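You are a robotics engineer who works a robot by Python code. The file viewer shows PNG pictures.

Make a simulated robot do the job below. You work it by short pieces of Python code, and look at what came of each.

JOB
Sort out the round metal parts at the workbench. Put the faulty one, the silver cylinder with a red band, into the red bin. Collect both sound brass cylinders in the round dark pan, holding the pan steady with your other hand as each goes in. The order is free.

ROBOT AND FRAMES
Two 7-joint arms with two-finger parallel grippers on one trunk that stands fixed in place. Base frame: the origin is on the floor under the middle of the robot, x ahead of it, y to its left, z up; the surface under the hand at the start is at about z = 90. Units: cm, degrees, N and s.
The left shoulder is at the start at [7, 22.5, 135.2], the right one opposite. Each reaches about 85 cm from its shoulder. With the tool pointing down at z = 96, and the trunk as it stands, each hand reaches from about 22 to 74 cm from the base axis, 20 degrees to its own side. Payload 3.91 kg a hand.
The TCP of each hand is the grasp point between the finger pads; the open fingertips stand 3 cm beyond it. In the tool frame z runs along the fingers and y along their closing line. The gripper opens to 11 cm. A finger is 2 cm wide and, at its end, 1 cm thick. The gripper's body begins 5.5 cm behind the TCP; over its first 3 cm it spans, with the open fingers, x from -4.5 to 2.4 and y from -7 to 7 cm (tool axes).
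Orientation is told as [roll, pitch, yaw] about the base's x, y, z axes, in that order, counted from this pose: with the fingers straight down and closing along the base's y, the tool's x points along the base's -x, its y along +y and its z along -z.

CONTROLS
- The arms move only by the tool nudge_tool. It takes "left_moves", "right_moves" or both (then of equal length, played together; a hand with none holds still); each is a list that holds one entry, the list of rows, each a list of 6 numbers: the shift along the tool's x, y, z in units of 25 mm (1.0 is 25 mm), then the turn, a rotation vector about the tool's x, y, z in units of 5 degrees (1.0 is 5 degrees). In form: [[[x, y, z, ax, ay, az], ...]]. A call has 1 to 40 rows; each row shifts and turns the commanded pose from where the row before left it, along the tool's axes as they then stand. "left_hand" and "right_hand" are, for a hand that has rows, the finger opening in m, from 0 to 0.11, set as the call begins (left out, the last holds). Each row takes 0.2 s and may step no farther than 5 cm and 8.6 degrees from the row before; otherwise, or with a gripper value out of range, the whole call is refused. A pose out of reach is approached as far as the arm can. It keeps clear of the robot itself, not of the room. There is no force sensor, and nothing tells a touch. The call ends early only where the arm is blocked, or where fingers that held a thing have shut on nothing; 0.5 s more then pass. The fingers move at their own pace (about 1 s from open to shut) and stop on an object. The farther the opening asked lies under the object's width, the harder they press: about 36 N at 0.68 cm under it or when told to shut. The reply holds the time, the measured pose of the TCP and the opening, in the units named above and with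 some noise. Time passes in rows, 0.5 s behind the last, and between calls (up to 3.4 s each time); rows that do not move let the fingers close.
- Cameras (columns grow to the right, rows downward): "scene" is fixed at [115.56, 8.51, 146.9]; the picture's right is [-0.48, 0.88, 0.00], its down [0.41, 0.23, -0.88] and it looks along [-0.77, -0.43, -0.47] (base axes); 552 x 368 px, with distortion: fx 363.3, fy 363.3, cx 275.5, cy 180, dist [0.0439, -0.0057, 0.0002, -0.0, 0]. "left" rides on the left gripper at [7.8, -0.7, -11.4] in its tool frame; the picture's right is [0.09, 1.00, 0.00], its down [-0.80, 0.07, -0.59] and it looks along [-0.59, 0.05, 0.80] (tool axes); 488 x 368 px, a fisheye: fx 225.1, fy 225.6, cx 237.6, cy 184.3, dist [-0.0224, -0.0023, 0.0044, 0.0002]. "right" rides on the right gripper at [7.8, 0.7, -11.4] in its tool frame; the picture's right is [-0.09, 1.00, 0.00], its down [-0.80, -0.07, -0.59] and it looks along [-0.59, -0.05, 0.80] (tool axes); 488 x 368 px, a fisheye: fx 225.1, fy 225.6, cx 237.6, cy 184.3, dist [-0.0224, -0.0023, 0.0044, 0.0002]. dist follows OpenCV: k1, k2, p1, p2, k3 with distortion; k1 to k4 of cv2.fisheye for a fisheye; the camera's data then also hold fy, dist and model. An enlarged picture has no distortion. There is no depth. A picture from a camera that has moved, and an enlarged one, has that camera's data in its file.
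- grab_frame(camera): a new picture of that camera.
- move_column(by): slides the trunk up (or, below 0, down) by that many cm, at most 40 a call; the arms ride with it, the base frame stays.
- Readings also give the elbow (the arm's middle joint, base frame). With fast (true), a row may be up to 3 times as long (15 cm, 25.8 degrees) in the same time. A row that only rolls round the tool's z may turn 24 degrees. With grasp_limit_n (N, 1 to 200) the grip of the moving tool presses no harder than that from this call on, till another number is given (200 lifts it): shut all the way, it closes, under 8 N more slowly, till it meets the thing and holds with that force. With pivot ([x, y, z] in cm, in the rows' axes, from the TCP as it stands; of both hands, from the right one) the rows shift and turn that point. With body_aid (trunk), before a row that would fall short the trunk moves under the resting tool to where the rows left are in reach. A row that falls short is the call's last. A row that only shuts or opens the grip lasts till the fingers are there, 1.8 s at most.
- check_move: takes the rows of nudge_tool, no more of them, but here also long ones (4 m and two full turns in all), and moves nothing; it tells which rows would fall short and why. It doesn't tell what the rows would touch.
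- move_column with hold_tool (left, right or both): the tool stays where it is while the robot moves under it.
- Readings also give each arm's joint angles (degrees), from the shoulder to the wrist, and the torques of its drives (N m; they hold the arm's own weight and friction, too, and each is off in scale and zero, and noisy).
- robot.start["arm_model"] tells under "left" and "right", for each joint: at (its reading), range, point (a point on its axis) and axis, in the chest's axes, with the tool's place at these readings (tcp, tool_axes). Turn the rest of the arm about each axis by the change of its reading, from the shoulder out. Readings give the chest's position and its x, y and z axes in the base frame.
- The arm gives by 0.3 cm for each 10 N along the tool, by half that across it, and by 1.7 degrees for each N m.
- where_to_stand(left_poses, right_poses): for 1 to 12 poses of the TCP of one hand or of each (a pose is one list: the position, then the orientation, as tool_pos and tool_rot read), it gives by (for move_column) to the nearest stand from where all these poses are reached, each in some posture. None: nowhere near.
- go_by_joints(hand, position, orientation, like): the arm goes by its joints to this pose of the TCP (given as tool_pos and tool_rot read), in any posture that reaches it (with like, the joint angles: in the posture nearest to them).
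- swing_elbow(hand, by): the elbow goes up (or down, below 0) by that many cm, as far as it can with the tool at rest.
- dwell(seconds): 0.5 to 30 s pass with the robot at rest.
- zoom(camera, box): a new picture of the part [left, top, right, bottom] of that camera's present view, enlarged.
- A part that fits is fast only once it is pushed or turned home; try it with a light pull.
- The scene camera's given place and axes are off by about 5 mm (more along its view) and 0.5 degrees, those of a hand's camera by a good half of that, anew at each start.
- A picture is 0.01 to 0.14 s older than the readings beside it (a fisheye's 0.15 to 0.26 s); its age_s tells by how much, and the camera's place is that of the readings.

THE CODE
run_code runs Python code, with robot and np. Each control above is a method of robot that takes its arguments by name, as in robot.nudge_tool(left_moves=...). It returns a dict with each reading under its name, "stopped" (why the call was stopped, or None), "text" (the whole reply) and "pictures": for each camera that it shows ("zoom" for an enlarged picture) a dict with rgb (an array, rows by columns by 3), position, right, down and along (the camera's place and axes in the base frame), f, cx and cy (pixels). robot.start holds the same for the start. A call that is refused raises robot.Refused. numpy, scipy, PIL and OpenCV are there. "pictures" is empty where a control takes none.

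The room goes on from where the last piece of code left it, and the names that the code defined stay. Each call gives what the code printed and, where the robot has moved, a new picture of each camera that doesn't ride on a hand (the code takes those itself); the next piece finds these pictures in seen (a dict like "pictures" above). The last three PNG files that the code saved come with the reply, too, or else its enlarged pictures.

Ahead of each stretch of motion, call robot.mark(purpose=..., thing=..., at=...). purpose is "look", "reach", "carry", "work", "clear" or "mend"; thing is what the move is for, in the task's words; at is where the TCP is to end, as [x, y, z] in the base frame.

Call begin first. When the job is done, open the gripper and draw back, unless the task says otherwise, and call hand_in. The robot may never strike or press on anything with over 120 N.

Request:
begin()

```text
The code runs in /workdir/runs/start0.
time_s: 0.0
left_tool_pos: [44.27, -3.14, 129.57]
left_tool_rot: [0.1, 0.0, 0.0]
left_grip_width: 11.0
left_joint angles: [132.5, 4.9, -104.3, 86.0, -83.7, 42.8, 168.1]
left_joint torques: [15.51, 3.96, 6.37, -5.26, 0.04, 0.06, -0.11]
left_elbow: [29.63, 23.28, 155.49]
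right_tool_pos: [22.78, -69.43, 124.96]
right_tool_rot: [0.0, -0.1, -0.1]
right_grip_width: 11.01
right_joint angles: [156.5, 27.0, 99.4, 86.8, 37.3, 57.3, 131.6]
right_joint torques: [5.96, -14.81, -2.69, -5.97, -0.08, 0.15, 0.09]
right_elbow: [17.53, -38.08, 158.68]
trunk travel left (down, up): [-84.7, 9.3]
chest position: [0.51, -0.24, 135.23]
chest axes: [[1.0, 0.0004, -0.0032], [-0.0004, 1.0, 0.0025], [0.0032, -0.0025, 1.0]]
at 0 s; pictures: scene
```

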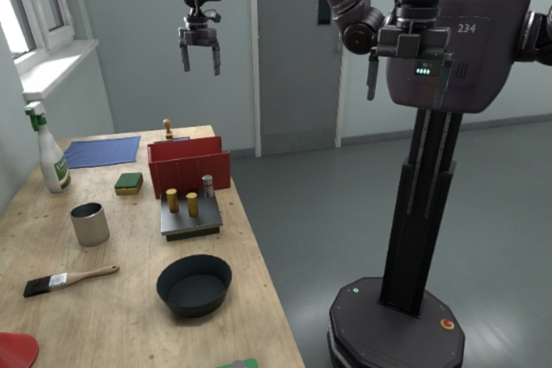

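```python
import json
from PIL import Image
s=robot.start
print({k:v for k,v in s.items() if k not in('pictures','text')})
print({k:v for k,v in s['pictures']['scene'].items() if k!='rgb'})
def save(p,name,sc=1):
    im=Image.fromarray(np.asarray(p['rgb']).astype(np.uint8))
    if sc!=1: im=im.resize((int(im.width*sc),int(im.height*sc)),Image.LANCZOS)
    im.save(name)
def meta(p): return {k:v for k,v in p.items() if k!='rgb'}
Z1=robot.zoom(camera='scene',box=[130,125,250,250])['pictures']['zoom']; print(meta(Z1),Z1['rgb'].shape)
L0=robot.grab_frame(camera='left')['pictures']['left']
R0=robot.grab_frame(camera='right')['pictures']['right']
print(meta(L0)); print(meta(R0))
save(Z1,'z1.png'); save(L0,'l0.png',2); save(R0,'r0.png',2)
```

```text
{'stopped': None, 'time_s': 0.0, 'left_tool_pos': [44.27, -3.14, 129.57], 'left_tool_rot': [0.1, 0.0, 0.0], 'left_grip_width': 11.0, 'left_joint angles': [132.5, 4.9, -104.3, 86.0, -83.7, 42.8, 168.1], 'left_joint torques': [15.51, 3.96, 6.37, -5.26, 0.04, 0.06, -0.11], 'left_elbow': [29.63, 23.28, 155.49], 'right_tool_pos': [22.78, -69.43, 124.96], 'right_tool_rot': [0.0, -0.1, -0.1], 'right_grip_width': 11.01, 'right_joint angles': [156.5, 27.0, 99.4, 86.8, 37.3, 57.3, 131.6], 'right_joint torques': [5.96, -14.81, -2.69, -5.97, -0.08, 0.15, 0.09], 'right_elbow': [17.53, -38.08, 158.68], 'trunk travel left (down, up)': [-84.7, 9.3], 'chest position': [0.51, -0.24, 135.23], 'chest axes': [[1.0, 0.0004, -0.0032], [-0.0004, 1.0, 0.0025], [0.0032, -0.0025, 1.0]], 'arm_model': {'left': {'at': [132.52, 4.92, -104.29, 86.03, -83.66, 42.76, 168.12], 'range': [[-66.0, 170.0], [-23.0, 147.0], [-147.0, 147.0], [2.0, 144.0], [-84.0, 84.0], [-115.0, 115.0], [-172.0, 172.0]], 'point': [[6.57, 15.84, 0.0], [6.57, 22.84, -0.02], [13.16, 23.63, 6.06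], [28.99, 23.53, 20.0], [38.36, -3.45, 19.21], [43.38, -2.42, 13.73], [43.41, -2.44, 8.23]], 'axis': [[0.0, -1.0, 0.0025], [-0.6782, 0.0019, 0.7349], [-0.7322, -0.0874, -0.6755], [0.6416, 0.2441, -0.7271], [-0.7146, -0.1541, -0.6823], [-0.206, 0.9785, -0.0051], [-0.0056, 0.0041, 1.0]], 'slides': [False, False, False, False, False, False, False], 'tcp': [43.48, -2.5, -5.27], 'tool_axes': [[-1.0, -0.0003, -0.0056], [-0.0003, 1.0, -0.0041], [0.0056, -0.0041, -1.0]]}, 'right': {'at': [156.52, 26.95, 99.4, 86.79, 37.29, 57.32, 131.56], 'range': [[-66.0, 170.0], [-23.0, 147.0], [-147.0, 147.0], [2.0, 144.0], [-84.0, 84.0], [-115.0, 115.0], [-172.0, 172.0]], 'point': [[6.57, -15.16, 0.08], [6.57, -22.16, 0.1], [9.74, -26.22, 7.47], [17.09, -37.46, 23.75], [17.6, -64.04, 13.28], [21.81, -68.78, 9.27], [21.84, -68.8, 3.77]], 'axis': [[0.0, -1.0, 0.0025], [0.9185, -0.001, -0.3955], [0.3525, -0.4512, 0.8198], [0.9354, 0.1448, -0.3225], [0.3535, -0.4012, 0.8451], [0.7484, 0.6632, 0.0018], [0.0055, -0.0036, -1.0]], 'slides': [False, False, False, False, False, False, False], 'tcp': [21.91, -68.84, -9.73], 'tool_axes': [[-1.0, 0.0004, -0.0055], [0.0004, 1.0, -0.0036], [0.0055, -0.0036, -1.0]]}}}
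{'position': array([115.56,   8.51, 146.9 ]), 'right': array([-0.4837,  0.8753,  0.    ]), 'down': array([ 0.4086,  0.2258, -0.8843]), 'along': array([-0.774 , -0.4277, -0.4669]), 'f': 363.3, 'cx': 275.5, 'cy': 180.0, 'fy': 363.3, 'dist': array([ 0.0439, -0.0057,  0.0002, -0.    ,  0.    ]), 'model': 'radial', 'age_s': 0.132}
{'position': array([115.56,   8.51, 146.9 ]), 'right': array([-0.4837,  0.8753,  0.    ]), 'down': array([ 0.4086,  0.2258, -0.8843]), 'along': array([-0.774 , -0.4277, -0.4669]), 'f': 1083.8, 'cx': 529.4, 'cy': 163.9, 'age_s': 0.132} (372, 552, 3)
{'position': array([ 36.47,  -3.87, 140.85]), 'right': array([-8.910e-02,  9.961e-01,  8.000e-04]), 'down': array([0.8016, 0.0712, 0.5937]), 'along': array([ 0.5913,  0.0535, -0.8048]), 'f': 225.1, 'cx': 237.6, 'cy': 184.3, 'fy': 225.6, 'dist': array([-0.0224, -0.0023,  0.0044,  0.0002]), 'model': 'fisheye', 'age_s': 0.223}
{'position': array([ 14.92, -68.78, 136.3 ]), 'right': array([8.93e-02, 9.96e-01, 7.00e-04]), 'down': array([ 0.8007, -0.0722,  0.5947]), 'along': array([ 0.5924, -0.0525, -0.8039]), 'f': 225.1, 'cx': 237.6, 'cy': 184.3, 'fy': 225.6, 'dist': array([-0.0224, -0.0023,  0.0044,  0.0002]), 'model': 'fisheye', 'age_s': 0.201}
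at 0 s; pictures: z1.png, l0.png, r0.png
```

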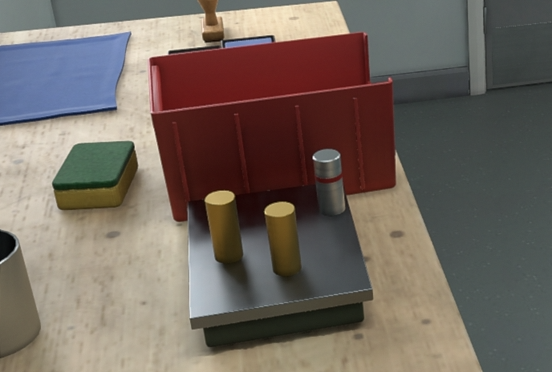

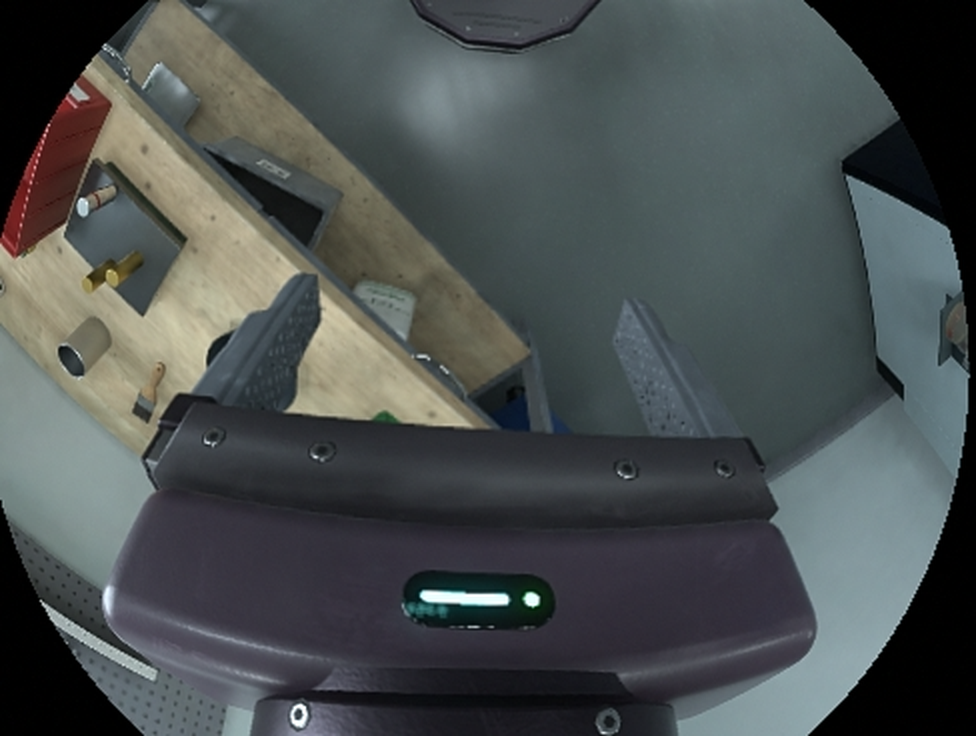

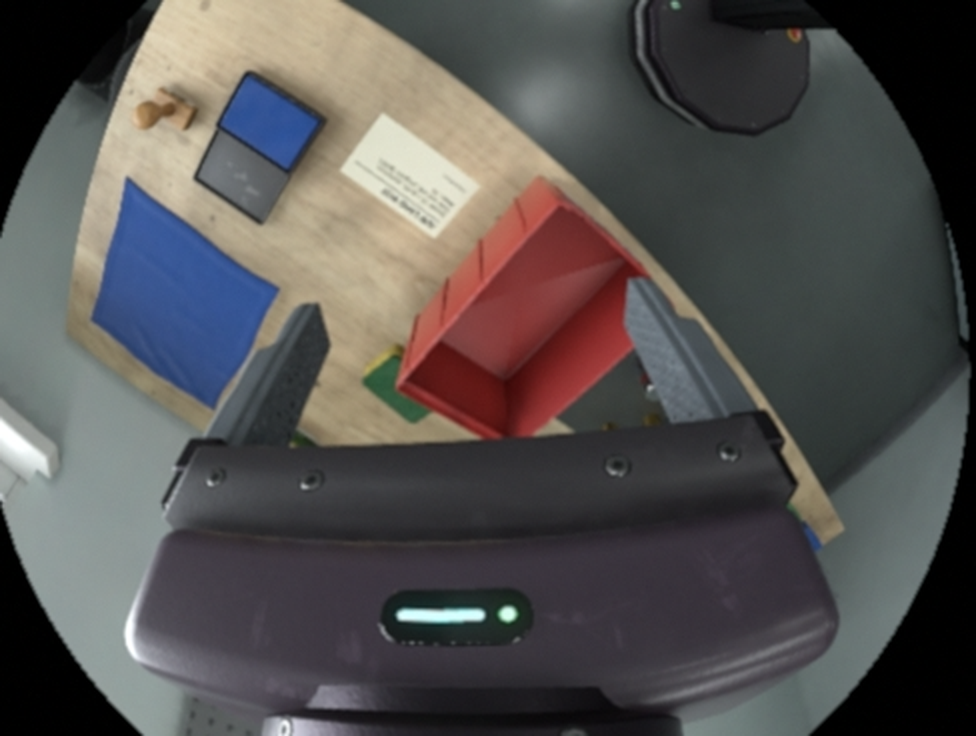

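```python
Z2=robot.zoom(camera='scene',box=[150,165,240,245])['pictures']['zoom']; print(meta(Z2),Z2['rgb'].shape)
Z3=robot.zoom(camera='scene',box=[140,245,250,325])['pictures']['zoom']; print(meta(Z3),Z3['rgb'].shape)
Z4=robot.zoom(camera='left',box=[15,70,115,170])['pictures']['zoom']; print(meta(Z4),Z4['rgb'].shape)
save(Z2,'z2.png',2); save(Z3,'z3.png',2); save(Z4,'z4.png',2)
```

```text
{'position': array([115.56,   8.51, 146.9 ]), 'right': array([-0.4837,  0.8753,  0.    ]), 'down': array([ 0.4086,  0.2258, -0.8843]), 'along': array([-0.774 , -0.4277, -0.4669]), 'f': 1693.2, 'cx': 649.5, 'cy': 69.9, 'age_s': 0.132} (372, 552, 3)
{'position': array([115.56,   8.51, 146.9 ]), 'right': array([-0.4837,  0.8753,  0.    ]), 'down': array([ 0.4086,  0.2258, -0.8843]), 'along': array([-0.774 , -0.4277, -0.4669]), 'f': 1701.8, 'cx': 650.3, 'cy': -302.3, 'age_s': 0.132} (372, 552, 3)
{'position': array([ 36.47,  -3.87, 140.85]), 'right': array([-8.910e-02,  9.961e-01,  8.000e-04]), 'down': array([0.8016, 0.0712, 0.5937]), 'along': array([ 0.5913,  0.0535, -0.8048]), 'f': 235.4, 'cx': 504.6, 'cy': 504.6, 'age_s': 0.223} (488, 488, 3)
at 0 s; pictures: z2.png, z3.png, z4.png
```

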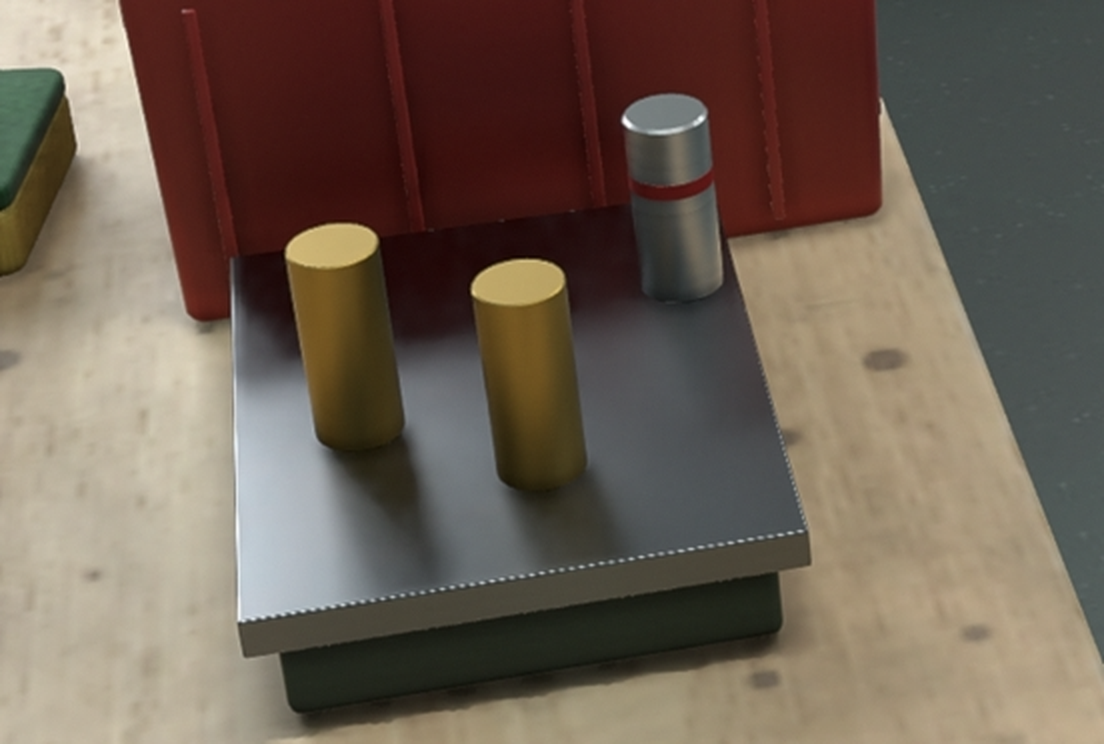

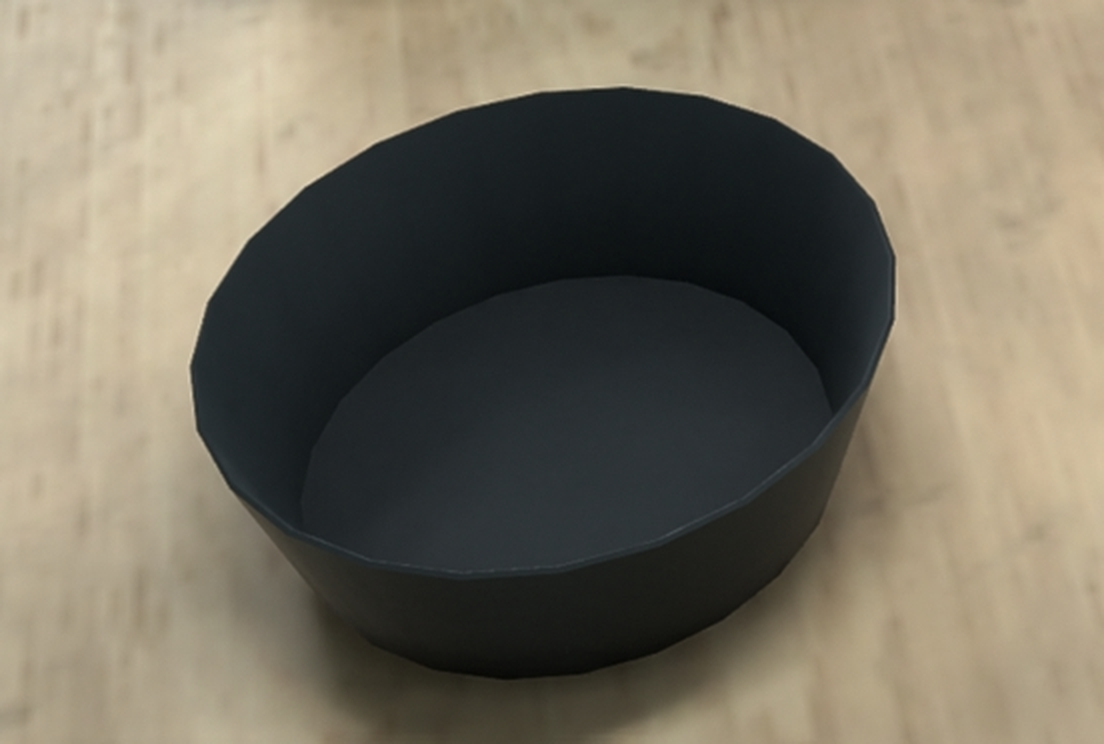

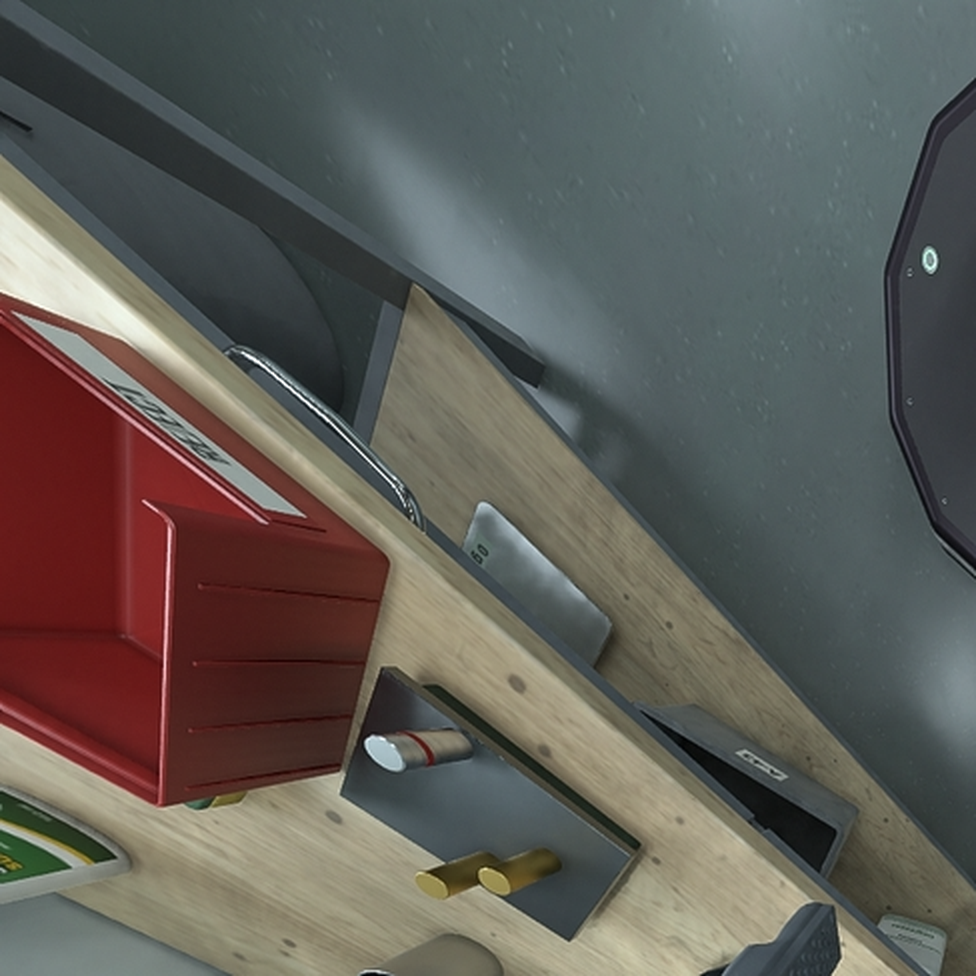

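```python
import cv2
def ray(p,u,v):
    if 'model' in p:
        K=np.array([[p['f'],0,p['cx']],[0,p['fy'],p['cy']],[0,0,1.]])
        pt=np.array([[[u,v]]],float)
        if p['model']=='fisheye': x,y=cv2.fisheye.undistortPoints(pt,K,np.array(p['dist'],float))[0,0]
        else: x,y=cv2.undistortPoints(pt,K,np.array(p['dist'],float))[0,0]
    else: x,y=(u-p['cx'])/p['f'],(v-p['cy'])/p['f']
    d=x*np.array(p['right'])+y*np.array(p['down'])+np.array(p['along'])
    return np.array(p['position'],float),d/np.linalg.norm(d)
def r2(p,u,v,sc=2): return ray(p,(u+.5)/sc-.5,(v+.5)/sc-.5)
def tri(*rs):
    A=np.zeros((3,3));b=np.zeros(3)
    for o,d in rs:
        M=np.eye(3)-np.outer(d,d);A+=M;b+=M@o
    X=np.linalg.solve(A,b)
    return X.round(2),[round(float(np.linalg.norm(np.cross(X-o,d))),2) for o,d in rs]
def onz(r,z):
    o,d=r; return (o+d*(z-o[2])/d[2]).round(2)
def proj(p,X):
    X=np.atleast_2d(np.array(X,float))-p['position']
    c=np.stack([X@p['right'],X@p['down'],X@p['along']],1)
    if 'model' in p:
        K=np.array([[p['f'],0,p['cx']],[0,p['fy'],p['cy']],[0,0,1.]])
        if p['model']=='fisheye': return cv2.fisheye.projectPoints(c[None],np.zeros(3),np.zeros(3),K,np.array(p['dist'],float))[0].reshape(-1,2)
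        return cv2.projectPoints(c,np.zeros(3),np.zeros(3),K,np.array(p['dist'],float))[0].reshape(-1,2)
    return c[:,:2]/c[:,2:]*p['f']+[p['cx'],p['cy']]
print('silver top',tri(r2(Z2,665,113),r2(Z4,382,752)))
print('brassA top',tri(r2(Z2,519,281),r2(Z4,494,880)))
print('brassB top',tri(r2(Z2,332,246),r2(Z4,431,884)))
print('plate c1',tri(r2(Z2,808,531),r2(Z4,632,853)))
print('plate c2',tri(r2(Z2,239,623),r2(Z4,570,940)))
print('plate c3',tri(r2(Z2,231,258),r2(Z4,341,793)))
print('bin bottom corner',tri(r2(Z2,880,210),r2(Z4,388,560)))
print('bin top near-robot', tri(r2(Z1,392,79,1),r2(Z4,168,520)))
print('bin top far', tri(r2(Z1,152,114,1),r2(Z4,162,803),r2(R0,500,445)))
print('bin top far2', tri(r2(Z1,150,59,1),r2(R0,398,386)))
print('bin top near2', tri(r2(Z1,365,33,1),r2(R0,560,200)))
Z5=robot.zoom(camera='right',box=[170,70,350,230])['pictures']['zoom']; print(meta(Z5),Z5['rgb'].shape)
Z6=robot.zoom(camera='right',box=[165,50,245,125])['pictures']['zoom']
Z7=robot.zoom(camera='left',box=[30,110,130,210])['pictures']['zoom']; print(meta(Z7))
save(Z5,'z5.png',2); Image.fromarray(Z6['rgb']).rotate(215,Image.BICUBIC,expand=True).save('z6.png'); save(Z7,'z7.png',2)
```

```text
silver top (array([ 46.24, -51.26, 100.33]), [0.21, 0.21])
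brassA top (array([ 56.13, -48.4 , 100.36]), [0.25, 0.25])
brassB top (array([ 57.05, -54.31, 100.28]), [0.24, 0.24])
plate c1 (array([ 54.97, -40.01,  94.24]), [0.31, 0.31])
plate c2 (array([ 65.61, -50.55,  94.23]), [0.27, 0.27])
plate c3 (array([ 51.63, -64.57,  94.26]), [0.32, 0.32])
bin bottom corner (array([ 34.42, -52.45,  90.99]), [0.2, 0.2])
bin top near-robot (array([ 34.27, -52.  , 103.24]), [0.34, 0.34])
bin top far (array([ 50.75, -68.99, 102.09]), [0.47, 0.54, 0.31])
bin top far2 (array([ 41.08, -78.72, 102.78]), [0.13, 0.13])
bin top near2 (array([ 24.17, -63.15, 103.01]), [0.03, 0.03])
{'position': array([ 14.92, -68.78, 136.3 ]), 'right': array([8.93e-02, 9.96e-01, 7.00e-04]), 'down': array([ 0.8007, -0.0722,  0.5947]), 'along': array([ 0.5924, -0.0525, -0.8039]), 'f': 508.8, 'cx': 174.9, 'cy': 344.9, 'age_s': 0.201} (488, 488, 3)
{'position': array([ 36.47,  -3.87, 140.85]), 'right': array([-8.910e-02,  9.961e-01,  8.000e-04]), 'down': array([0.8016, 0.0712, 0.5937]), 'along': array([ 0.5913,  0.0535, -0.8048]), 'f': 518.6, 'cx': 759.5, 'cy': 335.3, 'age_s': 0.223}
at 0 s; pictures: z5.png, z6.png, z7.png
```

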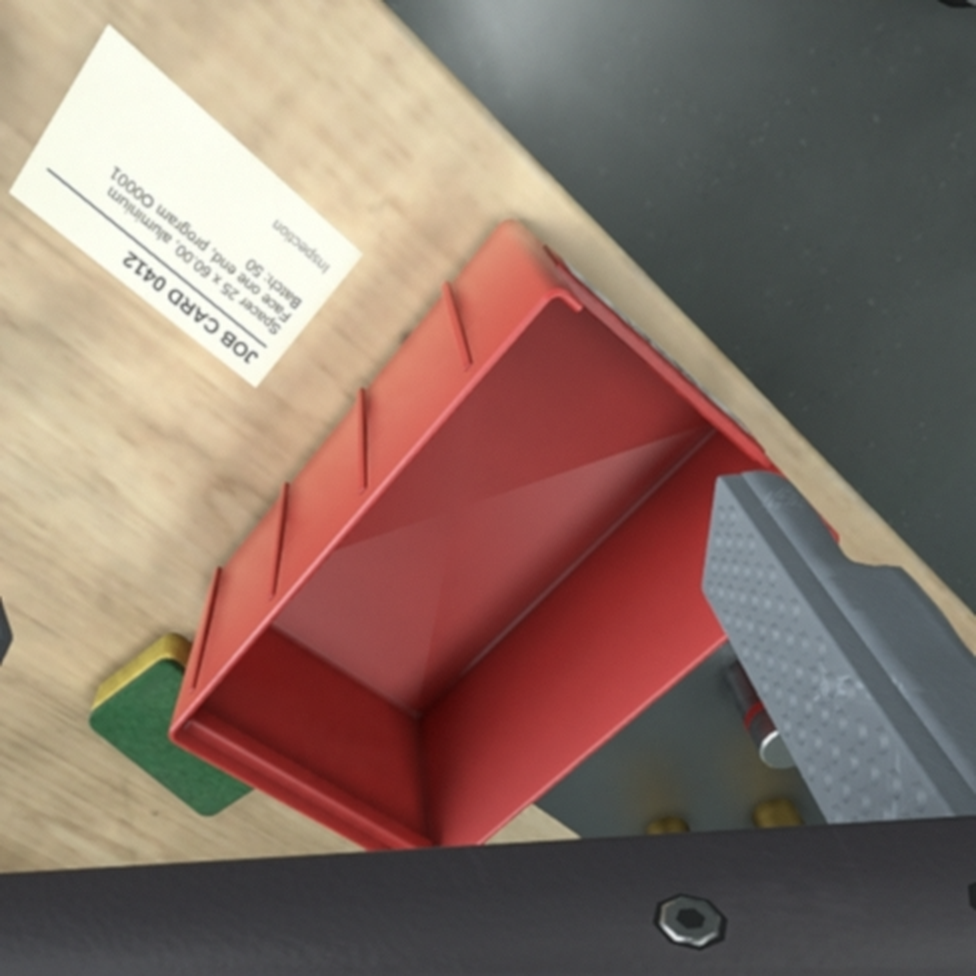

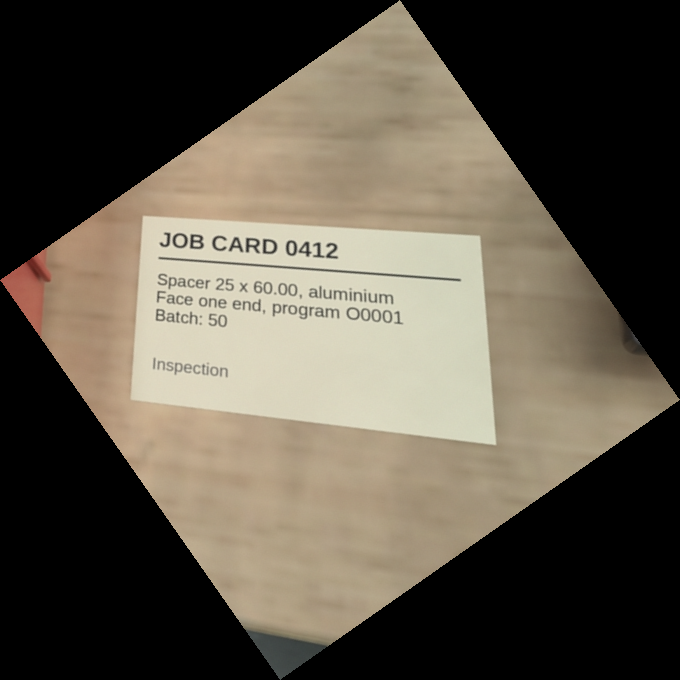

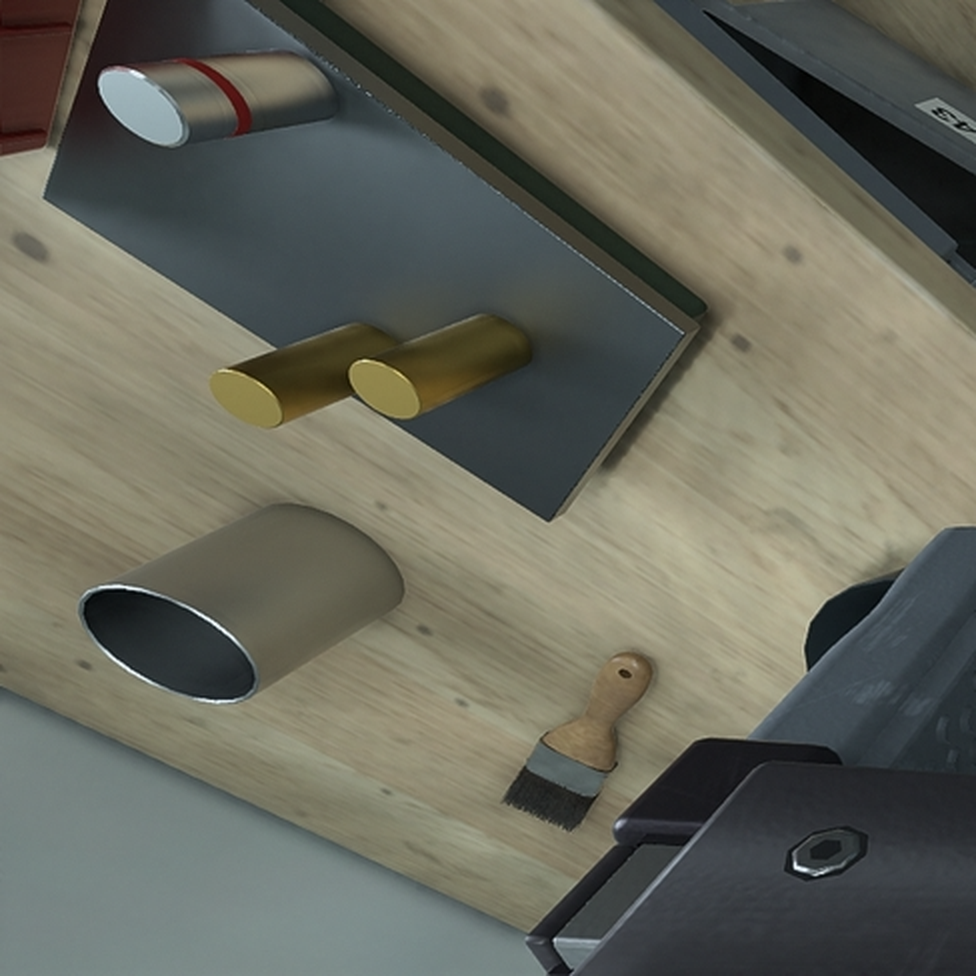

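```python
from scipy.optimize import least_squares
print('knot',tri(r2(Z2,884,359),r2(Z4,517,684)), tri(r2(Z2,975,632),r2(Z7,791,254)), tri(r2(Z2,764,679),r2(Z7,741,343)),tri(r2(Z1,113,234,1),r2(Z7,30,246)))
print('silver',tri(r2(Z2,665,113),r2(Z7,142,104),r2(Z5,779,748)))
print('brassA',tri(r2(Z2,519,281),r2(Z7,385,388)),'brassB',tri(r2(Z2,332,246),r2(Z7,246,398)))
def circ(P):
    P=np.array(P)[:,:2]
    r=least_squares(lambda q:np.linalg.norm(P-q[:2],axis=1)-q[2],[*P.mean(0),5]); return r.x.round(2),np.abs(r.fun).max().round(2)
rim=[(192,367),(208,302),(247,241),(305,187),(377,143),(456,111),(540,92),(625,86),(706,96),(777,120),(834,155),(876,203),(896,260),(894,323),(869,388),(817,451),(745,506),(658,547),(562,573),(464,580),(371,567),(291,536),(232,489),(198,430)]
for z in (94,95,96,97): print(z,circ([onz(r2(Z3,*q),z) for q in rim]))
bot=[(365,640),(430,668),(505,680),(582,673),(658,652),(725,617),(780,574),(818,525)]
print('bot',circ([onz(r2(Z3,*q),90.3) for q in bot]))
inn=[(300,502),(312,448),(340,400),(385,355),(437,321),(497,295),(560,279),(625,275),(688,282),(743,300),(787,330),(818,368),(832,412)]
for z in (90.4,90.6,91): print('inn',z,circ([onz(r2(Z3,*q),z) for q in inn]))
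S0=s['pictures']['scene']
print('cup top',tri(ray(S0,86,210),r2(Z7,168,644)))
print('edge',[onz(ray(S0,*q),90.3) for q in [(213,126),(250,226),(304,367)]])
print('brush',[onz(ray(S0,*q),91) for q in [(119,269),(25,290)]],'green',onz(ray(S0,245,363),91))
for q in [(557,290),(172,735),(437,850)]: print(onz(r2(Z5,*q),102.8))
print(onz(r2(Z5,512,222),90.3),onz(r2(Z5,418,715),90.6))
save(S0,'s0.png',2)
```

```text
knot (array([ 41.87, -47.03,  90.65]), [0.24, 0.24]) (array([ 52.47, -36.54,  90.62]), [0.17, 0.17]) (array([ 57.02, -40.39,  90.56]), [0.19, 0.19]) (array([ 55.3 , -71.74,  90.5 ]), [0.23, 0.23])
silver (array([ 46.33, -51.51, 100.19]), [0.3, 0.38, 0.35])
brassA (array([ 56.21, -48.33, 100.42]), [0.24, 0.24]) brassB (array([ 57.16, -54.21, 100.38]), [0.22, 0.22])
94 (array([ 73.71, -33.53,   7.64]), np.float64(0.04))
95 (array([ 74.5 , -32.73,   7.5 ]), np.float64(0.04))
96 (array([ 75.29, -31.94,   7.36]), np.float64(0.04))
97 (array([ 76.08, -31.14,   7.21]), np.float64(0.04))
bot (array([ 74.32, -32.94,   6.05]), np.float64(0.02))
inn 90.4 (array([ 74.25, -32.96,   5.86]), np.float64(0.03))
inn 90.6 (array([ 74.4 , -32.82,   5.84]), np.float64(0.03))
inn 91 (array([ 74.69, -32.52,   5.8 ]), np.float64(0.03))
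cup top (array([ 71.79, -68.08,  98.74]), [0.17, 0.17])
edge [array([-11.14, -94.57,  90.3 ]), array([ 48.24, -36.53,  90.3 ]), array([78.3 , -6.61, 90.3 ])]
brush [array([ 77.1 , -52.71,  91.  ]), array([ 90.49, -64.46,  91.  ])] green [ 82.89 -15.39  91.  ]
[ 24.46 -63.03 102.8 ]
[ 41.27 -78.69 102.8 ]
[ 49.13 -67.79 102.8 ]
[ 25.09 -62.85  90.3 ] [ 50.68 -68.08  90.6 ]
at 0 s; pictures: s0.png
```

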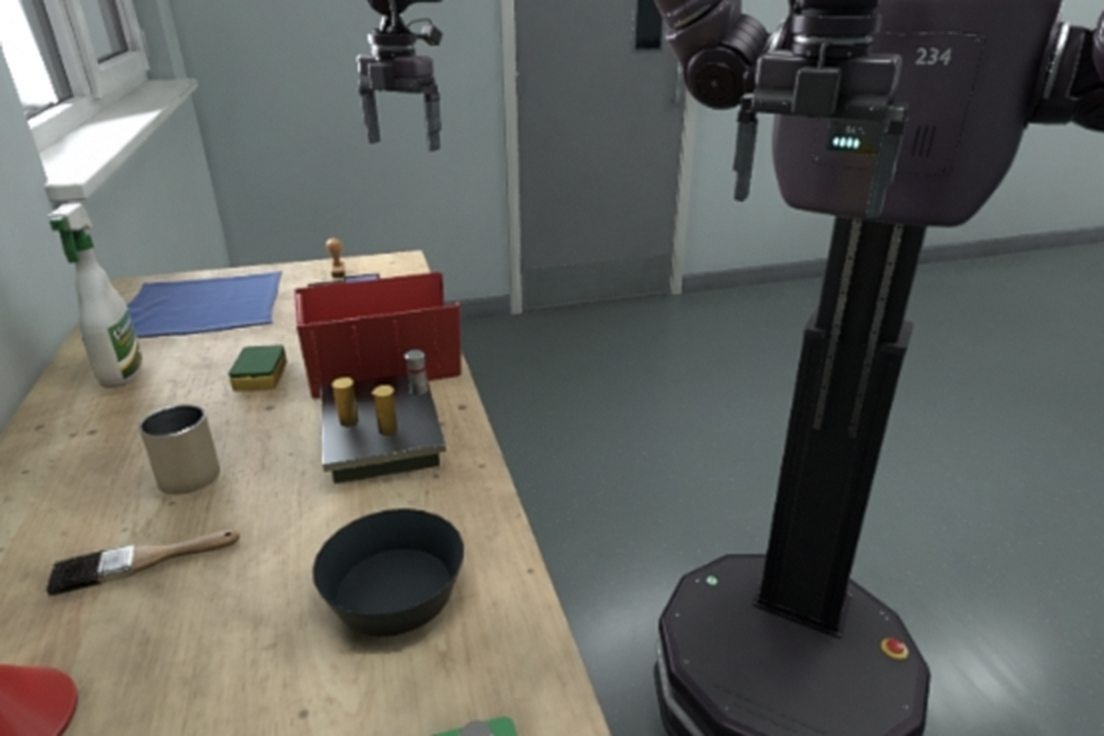

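```python
from scipy.spatial.transform import Rotation as Ro, Slerp
AM=s['arm_model']
RB=np.diag([-1.,1,-1])
def rpy2R(a): return Ro.from_euler('xyz',a,degrees=True).as_matrix()@RB
def R2rpy(R): return Ro.from_matrix(R@RB).as_euler('xyz',degrees=True)
CA=np.array(s['chest axes']).T
def fk(h,q,cz=135.23):
    m=AM[h];R=np.eye(3);t=np.zeros(3);pts=[]
    for i in range(7):
        p=np.array(m['point'][i]);a=np.array(m['axis'][i]);a=a/np.linalg.norm(a)
        pts.append(R@p+t)
        Ri=Ro.from_rotvec(a*np.radians(q[i]-m['at'][i])).as_matrix()
        t=t+R@(p-Ri@p);R=R@Ri
    c=np.array([.51,-.24,cz])
    return c+CA@(R@np.array(m['tcp'])+t),CA@R@np.array(m['tool_axes']).T,[c+CA@p for p in pts]
for h in('left','right'):
    p,R,pts=fk(h,s[h+'_joint angles']);print(p.round(2),R2rpy(R).round(1),[round(float(np.linalg.norm(pts[i]-pts[j])),2) for i,j in((1,3),(3,4),(4,5))],np.linalg.norm(p-pts[5]),pts[1])
    for e in (2,6,10,15,20,30): 
        p,R,pts=fk(h,[90,0,0,e,0,0,0]); print(e,np.linalg.norm(pts[5]-pts[1]).round(2),np.linalg.norm(p-pts[1]).round(2))
PC=np.array([74.5,-32.75]);RIMZ=95.0
def rimgrip(az,t,back=1.5,depth=0.6,lean=18,flip=False,PC=PC,RIMZ=RIMZ):
    a=np.radians(az);n=np.array([np.cos(a),np.sin(a),0]);tau=np.array([np.sin(a),-np.cos(a),0]);l=np.radians(lean)
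    w=-np.sin(l)*n-np.cos(l)*np.array([0,0,1.]);w0=-np.sin(.32)*n-np.cos(.32)*np.array([0,0,1.])
    z=np.cos(np.radians(t))*w+np.sin(np.radians(t))*tau
    y=np.cos(l)*n-np.sin(l)*np.array([0,0,1.])
    if flip:y=-y
    x=np.cross(y,z)
    c=np.array([*PC,RIMZ])+7.4*n+depth*w0
    return c-z*(3-back),np.stack([x,y,z],1)
sh=np.array([7.08,22.6])
for az in (120,110,100,90,80,70,60):
    print(az,[round(float(np.linalg.norm((lambda p,R:p-19*R[:,2])(*rimgrip(az,t))[:2]-sh)),1) for t in (30,40,50,55,60,65,70,75)])
for az,t in((80,60),(80,70),(90,65),(90,75)):
  for flip in(False,True):
    p,R=rimgrip(az,t,flip=flip)
    print(az,t,flip,p.round(1),R2rpy(R).round(1),robot.where_to_stand(left_poses=[[*p,*R2rpy(R)]])['text'])
```

```text
[ 43.97  -2.7  129.8 ] [-0.1 -0.1  0.1] [30.07, 28.57, 7.5] 19.000588219874178 [  7.07079913  22.602678   135.246076  ]
2 66.06 85.06
6 66.12 85.11
10 66.1 85.06
15 65.97 84.86
20 65.71 84.52
30 64.81 83.4
[ 22.4  -69.04 125.21] [-0.  -0.1 -0.1] [30.07, 28.57, 7.5] 19.000514588747386 [  7.08918487 -22.397622   135.253576  ]
2 66.07 85.06
6 66.12 85.11
10 66.1 85.06
15 65.97 84.86
20 65.7 84.52
30 64.81 83.4
120 [71.9, 71.8, 71.9, 72.2, 72.4, 72.8, 73.2, 73.6]
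110 [71.1, 70.3, 70.0, 69.9, 70.0, 70.1, 70.3, 70.6]
100 [70.9, 69.5, 68.6, 68.3, 68.1, 68.1, 68.1, 68.3]
90 [71.3, 69.4, 67.9, 67.4, 67.0, 66.7, 66.6, 66.6]
80 [72.3, 69.9, 68.0, 67.3, 66.7, 66.2, 65.9, 65.7]
70 [73.8, 71.1, 68.9, 67.9, 67.2, 66.5, 66.0, 65.6]
60 [75.8, 72.9, 70.4, 69.4, 68.4, 67.6, 67.0, 66.5]
80 60 False [ 74.5 -25.2  95.1] [-33.  -55.5  18.2] by: None
80 60 True [ 74.5 -25.2  95.1] [  33.    55.5 -161.8] by: None
80 70 False [ 74.4 -25.2  94.9] [-43.5 -63.3  30.3] by: None
80 70 True [ 74.4 -25.2  94.9] [  43.5   63.3 -149.7] by: None
90 65 False [ 73.1 -25.3  95. ] [-37.6 -59.5  33.5] by: None
90 65 True [ 73.1 -25.3  95. ] [  37.6   59.5 -146.5] by: None
90 75 False [ 73.1 -25.4  94.8] [-51.5 -66.7  49.1] by: None
90 75 True [ 73.1 -25.4  94.8] [  51.5   66.7 -130.9] by: None
at 0 s; pictures: scene
```

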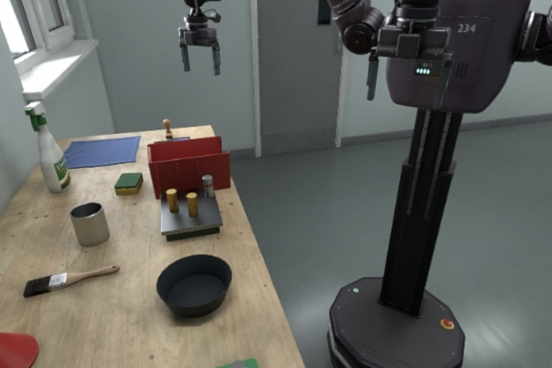

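```python
def aim(az,tilt,roll=0):
    # fingers lean by tilt from straight down towards azimuth az; roll about the fingers
    return Ro.from_euler('z',az,degrees=True).as_matrix()@Ro.from_euler('y',-tilt,degrees=True).as_matrix()@Ro.from_euler('z',roll,degrees=True).as_matrix()@RB
def wts(h,p,R):
    r=robot.where_to_stand(**{h+'_poses':[[float(v) for v in (*p,*R2rpy(R))]]}); return r.get('by')
f=(PC-sh)/np.linalg.norm(PC-sh); print(np.linalg.norm(PC-sh))
import time;t0=time.time()
for tilt in (0,18,30,45,60,75):
  for roll in (0,90,-90):
    lo,hi=50,86;by=None
    for _ in range(7):
        m=(lo+hi)/2;b=wts('left',[*(sh+f*m),95.5],aim(-39.5,tilt,roll))
        if b is None:hi=m
        else:lo=m;by=b
    print(tilt,roll,round(lo,1),by,round(time.time()-t0))
```

```text
87.2300343918309
0 0 56.8 -10.0 1
0 90 55.6 -20.0 2
0 -90 56.8 -10.0 3
18 0 64.6 -20.0 3
18 90 64.3 -20.0 4
18 -90 64.6 -20.0 5
30 0 68.6 -20.0 6
30 90 69.7 -10.0 7
30 -90 70.0 -20.0 7
45 0 73.6 -20.0 8
45 90 75.6 -20.0 9
45 -90 75.6 -20.0 10
60 0 79.2 -30.0 11
60 90 79.2 -30.0 11
60 -90 79.2 -30.0 12
75 0 80.9 -30.0 13
75 90 80.9 -30.0 14
75 -90 80.9 -30.0 15
at 0 s; pictures: scene
```

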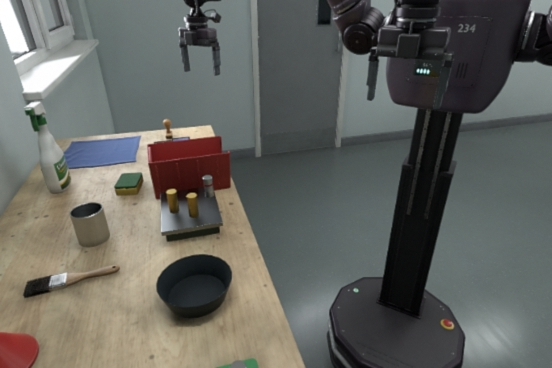

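```python
def ik(h,p,R,cz,q0=None,marg=2,n=1,seed=0):
    rg=np.array(AM[h]['range'],float);lo,hi=rg[:,0]+marg,rg[:,1]-marg
    rs=np.random.RandomState(seed);best=None
    for k in range(n):
        q=np.clip(q0,lo+.01,hi-.01) if (q0 is not None and k==0) else rs.uniform(lo,hi)
        qs=q.copy()
        def fn(q):
            pp,RR,_=fk(h,q,cz);return np.r_[pp-p,20*Ro.from_matrix(RR@R.T).as_rotvec(),1e-4*(q-qs)]
        r=least_squares(fn,q,bounds=(lo,hi),max_nfev=60)
        e=np.linalg.norm(r.fun[:6])
        if best is None or e<best[1]-1e-3:best=(r.x,e)
    return best
def rows_of(p0,R0,poses):
    rows=[]
    for p,R in poses:
        rows.append([float(v) for v in (*(R0.T@(np.array(p)-p0)/2.5),*(Ro.from_matrix(R0.T@R).as_rotvec(degrees=True)/5))]);p0,R0=np.array(p,float),R
    return rows
cur={h:(np.array(s[h+'_tool_pos']),rpy2R(s[h+'_tool_rot'])) for h in('left','right')}
up=np.array([0,0,30.])
for d in (1,2,3,4,5):
  for az,t in((80,65),(80,70)):
    p,R=rimgrip(az,t,back=1.2,flip=True,PC=PC-f*d)
    q,e=ik('left',p,R,105.2,q0=[90,-20,-90,30,0,0,0],n=3,marg=.5)
    mid=(np.array([55,-12,104.])+up,aim(-25,35,-90))
    r=robot.check_move(left_moves=[rows_of(*cur['left'],[mid,(p+up+[-3,2,4],R),(p+up,R)])])
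    print(d,az,t,q.round(0),round(e,2),wts('left',p,R),r['text'])
```

```text
1 80 65 [ 82. -22. -71.  32. -17. -40. -81.] 0.68 None left hand would fall short: row 2, 3 (row 2: the arm would meet the robot's body; short by 11.4 cm and 43.0 degrees; no clear posture reaches the last pose from here; with body_aid the robot looks for a place from which the rows are in reach)
1 80 70 [ 82. -22. -77.  33. -12. -41. -79.] 0.41 None left hand would fall short: row 2, 3 (row 2: the arm would meet the robot's body; short by 12.8 cm and 49.0 degrees; no clear posture reaches the last pose from here; with body_aid the robot looks for a place from which the rows are in reach)
2 80 65 [ 86. -22. -78.  32. -24. -38. -69.] 0.0 None left hand would fall short: row 2 (row 2: the arm would meet the robot's body; short by 8.7 cm and 34.0 degrees; another posture of the arm reaches the last pose; with body_aid the robot looks for a place from which the rows are in reach)
2 80 70 [ 85. -21. -84.  36. -18. -41. -67.] 0.0 None left hand would fall short: row 2, 3 (row 2: the arm would meet the robot's body; short by 11.4 cm and 46.0 degrees; another posture of the arm reaches the last pose; with body_aid the robot looks for a place from which the rows are in reach)
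3 80 65 [ 89. -19. -85.  38. -29. -38. -58.] 0.0 None left hand would fall short: row 3 (row 3: the arm would meet the robot's body; short by 2.7 cm and 0.0 degrees; another posture of the arm reaches the last pose; with body_aid the robot looks for a place from which the rows are in reach)
3 80 70 [ 92. -19. -95.  40. -27. -38. -48.] 0.0 -30.0 left hand would fall short: row 2 (row 2: the arm would meet the robot's body; short by 9.5 cm and 41.0 degrees; another posture of the arm reaches the last pose; with body_aid the robot looks for a place from which the rows are in reach)
4 80 65 [ 94. -18. -94.  42. -34. -34. -44.] 0.0 -30.0 left hand would fall short: row 3 (row 3: the arm would meet the robot's body; short by 0.7 cm and 0.0 degrees; another posture of the arm reaches the last pose; with body_aid the robot looks for a place from which the rows are in reach)
4 80 70 [  98.  -19. -105.   44.  -32.  -34.  -33.] 0.0 -30.0 left hand would fall short: row 3 (row 3: the arm would meet the robot's body; short by 0.7 cm and 0.0 degrees; another posture of the arm reaches the last pose; with body_aid the robot looks for a place from which the rows are in reach)
5 80 65 [ 101.  -17. -105.   47.  -37.  -29.  -29.] 0.0 -30.0 every row is in reach
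5 80 70 [  99.  -17. -105.   49.  -33.  -36.  -30.] 0.0 -30.0 every row is in reach
at 0 s; pictures: scene
```

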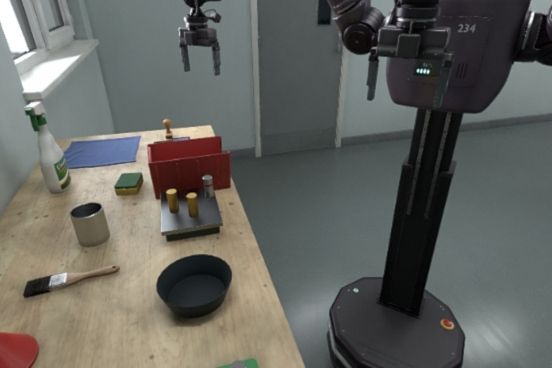

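```python
def pinch(az,tilt,PC=PC,RIMZ=RIMZ,ins=1.2,half=0.5):
    R=aim(az-180,tilt,-90);z=R[:,2];a=np.radians(az);n=np.array([np.cos(a),np.sin(a),0])
    upv=R[:,1]*np.sign(R[2,1])
    rimp=np.array([*PC,RIMZ])+7.5*n
    return rimp-(3-ins)*z-half*upv,R
for dz in (22,26,30):
  up=np.array([0,0,dz])
  for az in (125,135):
    for tilt in (52,56,60):
        p,R=pinch(az,tilt)
        q,e=ik('left',p,R,135.2-dz,q0=[95,-15,-95,40,-30,0,60],n=1,marg=.5)
        r=robot.check_move(left_moves=[rows_of(*cur['left'],[(p+up-5*R[:,2],R),(p+up,R),(p+up+1*R[:,2],R)])])
        print(dz,az,tilt,q.round(0),round(e,2),r['text'][:130])
Za=robot.zoom(camera='scene',box=[150,0,260,85])['pictures']['zoom']
Zb=robot.zoom(camera='scene',box=[320,0,490,115])['pictures']['zoom']
Zc=robot.zoom(camera='left',box=[290,135,390,235])['pictures']['zoom']
save(Za,'za.png',2);save(Zb,'zb.png',2);save(Zc,'zc.png',1.5)
```

```text
22 125 52 [  93.  -22. -112.   26.  -27.   18.   15.] 0.0 left hand would fall short: row 3 (row 3: joint 2 at its end (1 is at the shoulder); short by 0.7 cm and 0.0 degrees; no clear pos
22 125 56 [  94.  -17. -113.   34.  -21.   14.   17.] 0.0 every row is in reach
22 125 60 [  92.  -14. -110.   39.  -17.    9.   15.] 0.0 every row is in reach
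22 135 52 [  93.  -21. -104.   32.  -33.    2.   17.] 0.0 left hand would fall short: row 3 (row 3: the arm would meet the robot's body; short by 1.2 cm and 0.0 degrees; no clear posture r
22 135 56 [  94.  -18. -109.   40.  -26.   -1.   23.] 0.0 every row is in reach
22 135 60 [  92.  -15. -108.   45.  -22.   -6.   20.] 0.0 every row is in reach
26 125 52 [  98.  -21. -112.   27.  -29.   20.   17.] 0.0 left hand would fall short: row 3 (row 3: the arm would meet the robot's body; short by 0.8 cm and 0.0 degrees; no clear posture r
26 125 56 [  98.  -17. -112.   36.  -23.   15.   20.] 0.0 every row is in reach
26 125 60 [  97.  -13. -110.   41.  -19.   11.   18.] 0.0 every row is in reach
26 135 52 [ 96. -21. -99.  32. -38.   2.  14.] 0.0 left hand would fall short: row 2, 3 (row 2: the arm would meet the robot's body; short by 0.4 cm and 0.0 degrees; no clear postur
26 135 56 [  99.  -17. -107.   41.  -29.    1.   24.] 0.0 every row is in reach
26 135 60 [  98.  -15. -108.   46.  -24.   -3.   25.] 0.0 every row is in reach
30 125 52 [ 103.  -22. -114.   27.  -29.   24.   21.] 0.0 left hand would fall short: row 3 (row 3: the arm would meet the robot's body; short by 1.0 cm and 0.0 degrees; no clear posture r
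30 125 56 [ 103.  -17. -112.   36.  -25.   18.   22.] 0.0 every row is in reach
30 125 60 [ 103.  -14. -114.   42.  -18.   14.   25.] 0.0 every row is in reach
30 135 52 [ 104.  -22. -108.   33.  -36.   10.   26.] 0.0 left hand would fall short: row 2, 3 (row 2: the arm would meet the robot's body; short by 0.9 cm and 0.0 degrees; no clear postur
30 135 56 [ 104.  -18. -108.   41.  -32.    4.   27.] 0.0 every row is in reach
30 135 60 [ 103.  -15. -109.   46.  -26.   -0.   29.] 0.0 every row is in reach
at 0 s; pictures: scene, za.png, zb.png, zc.png
```

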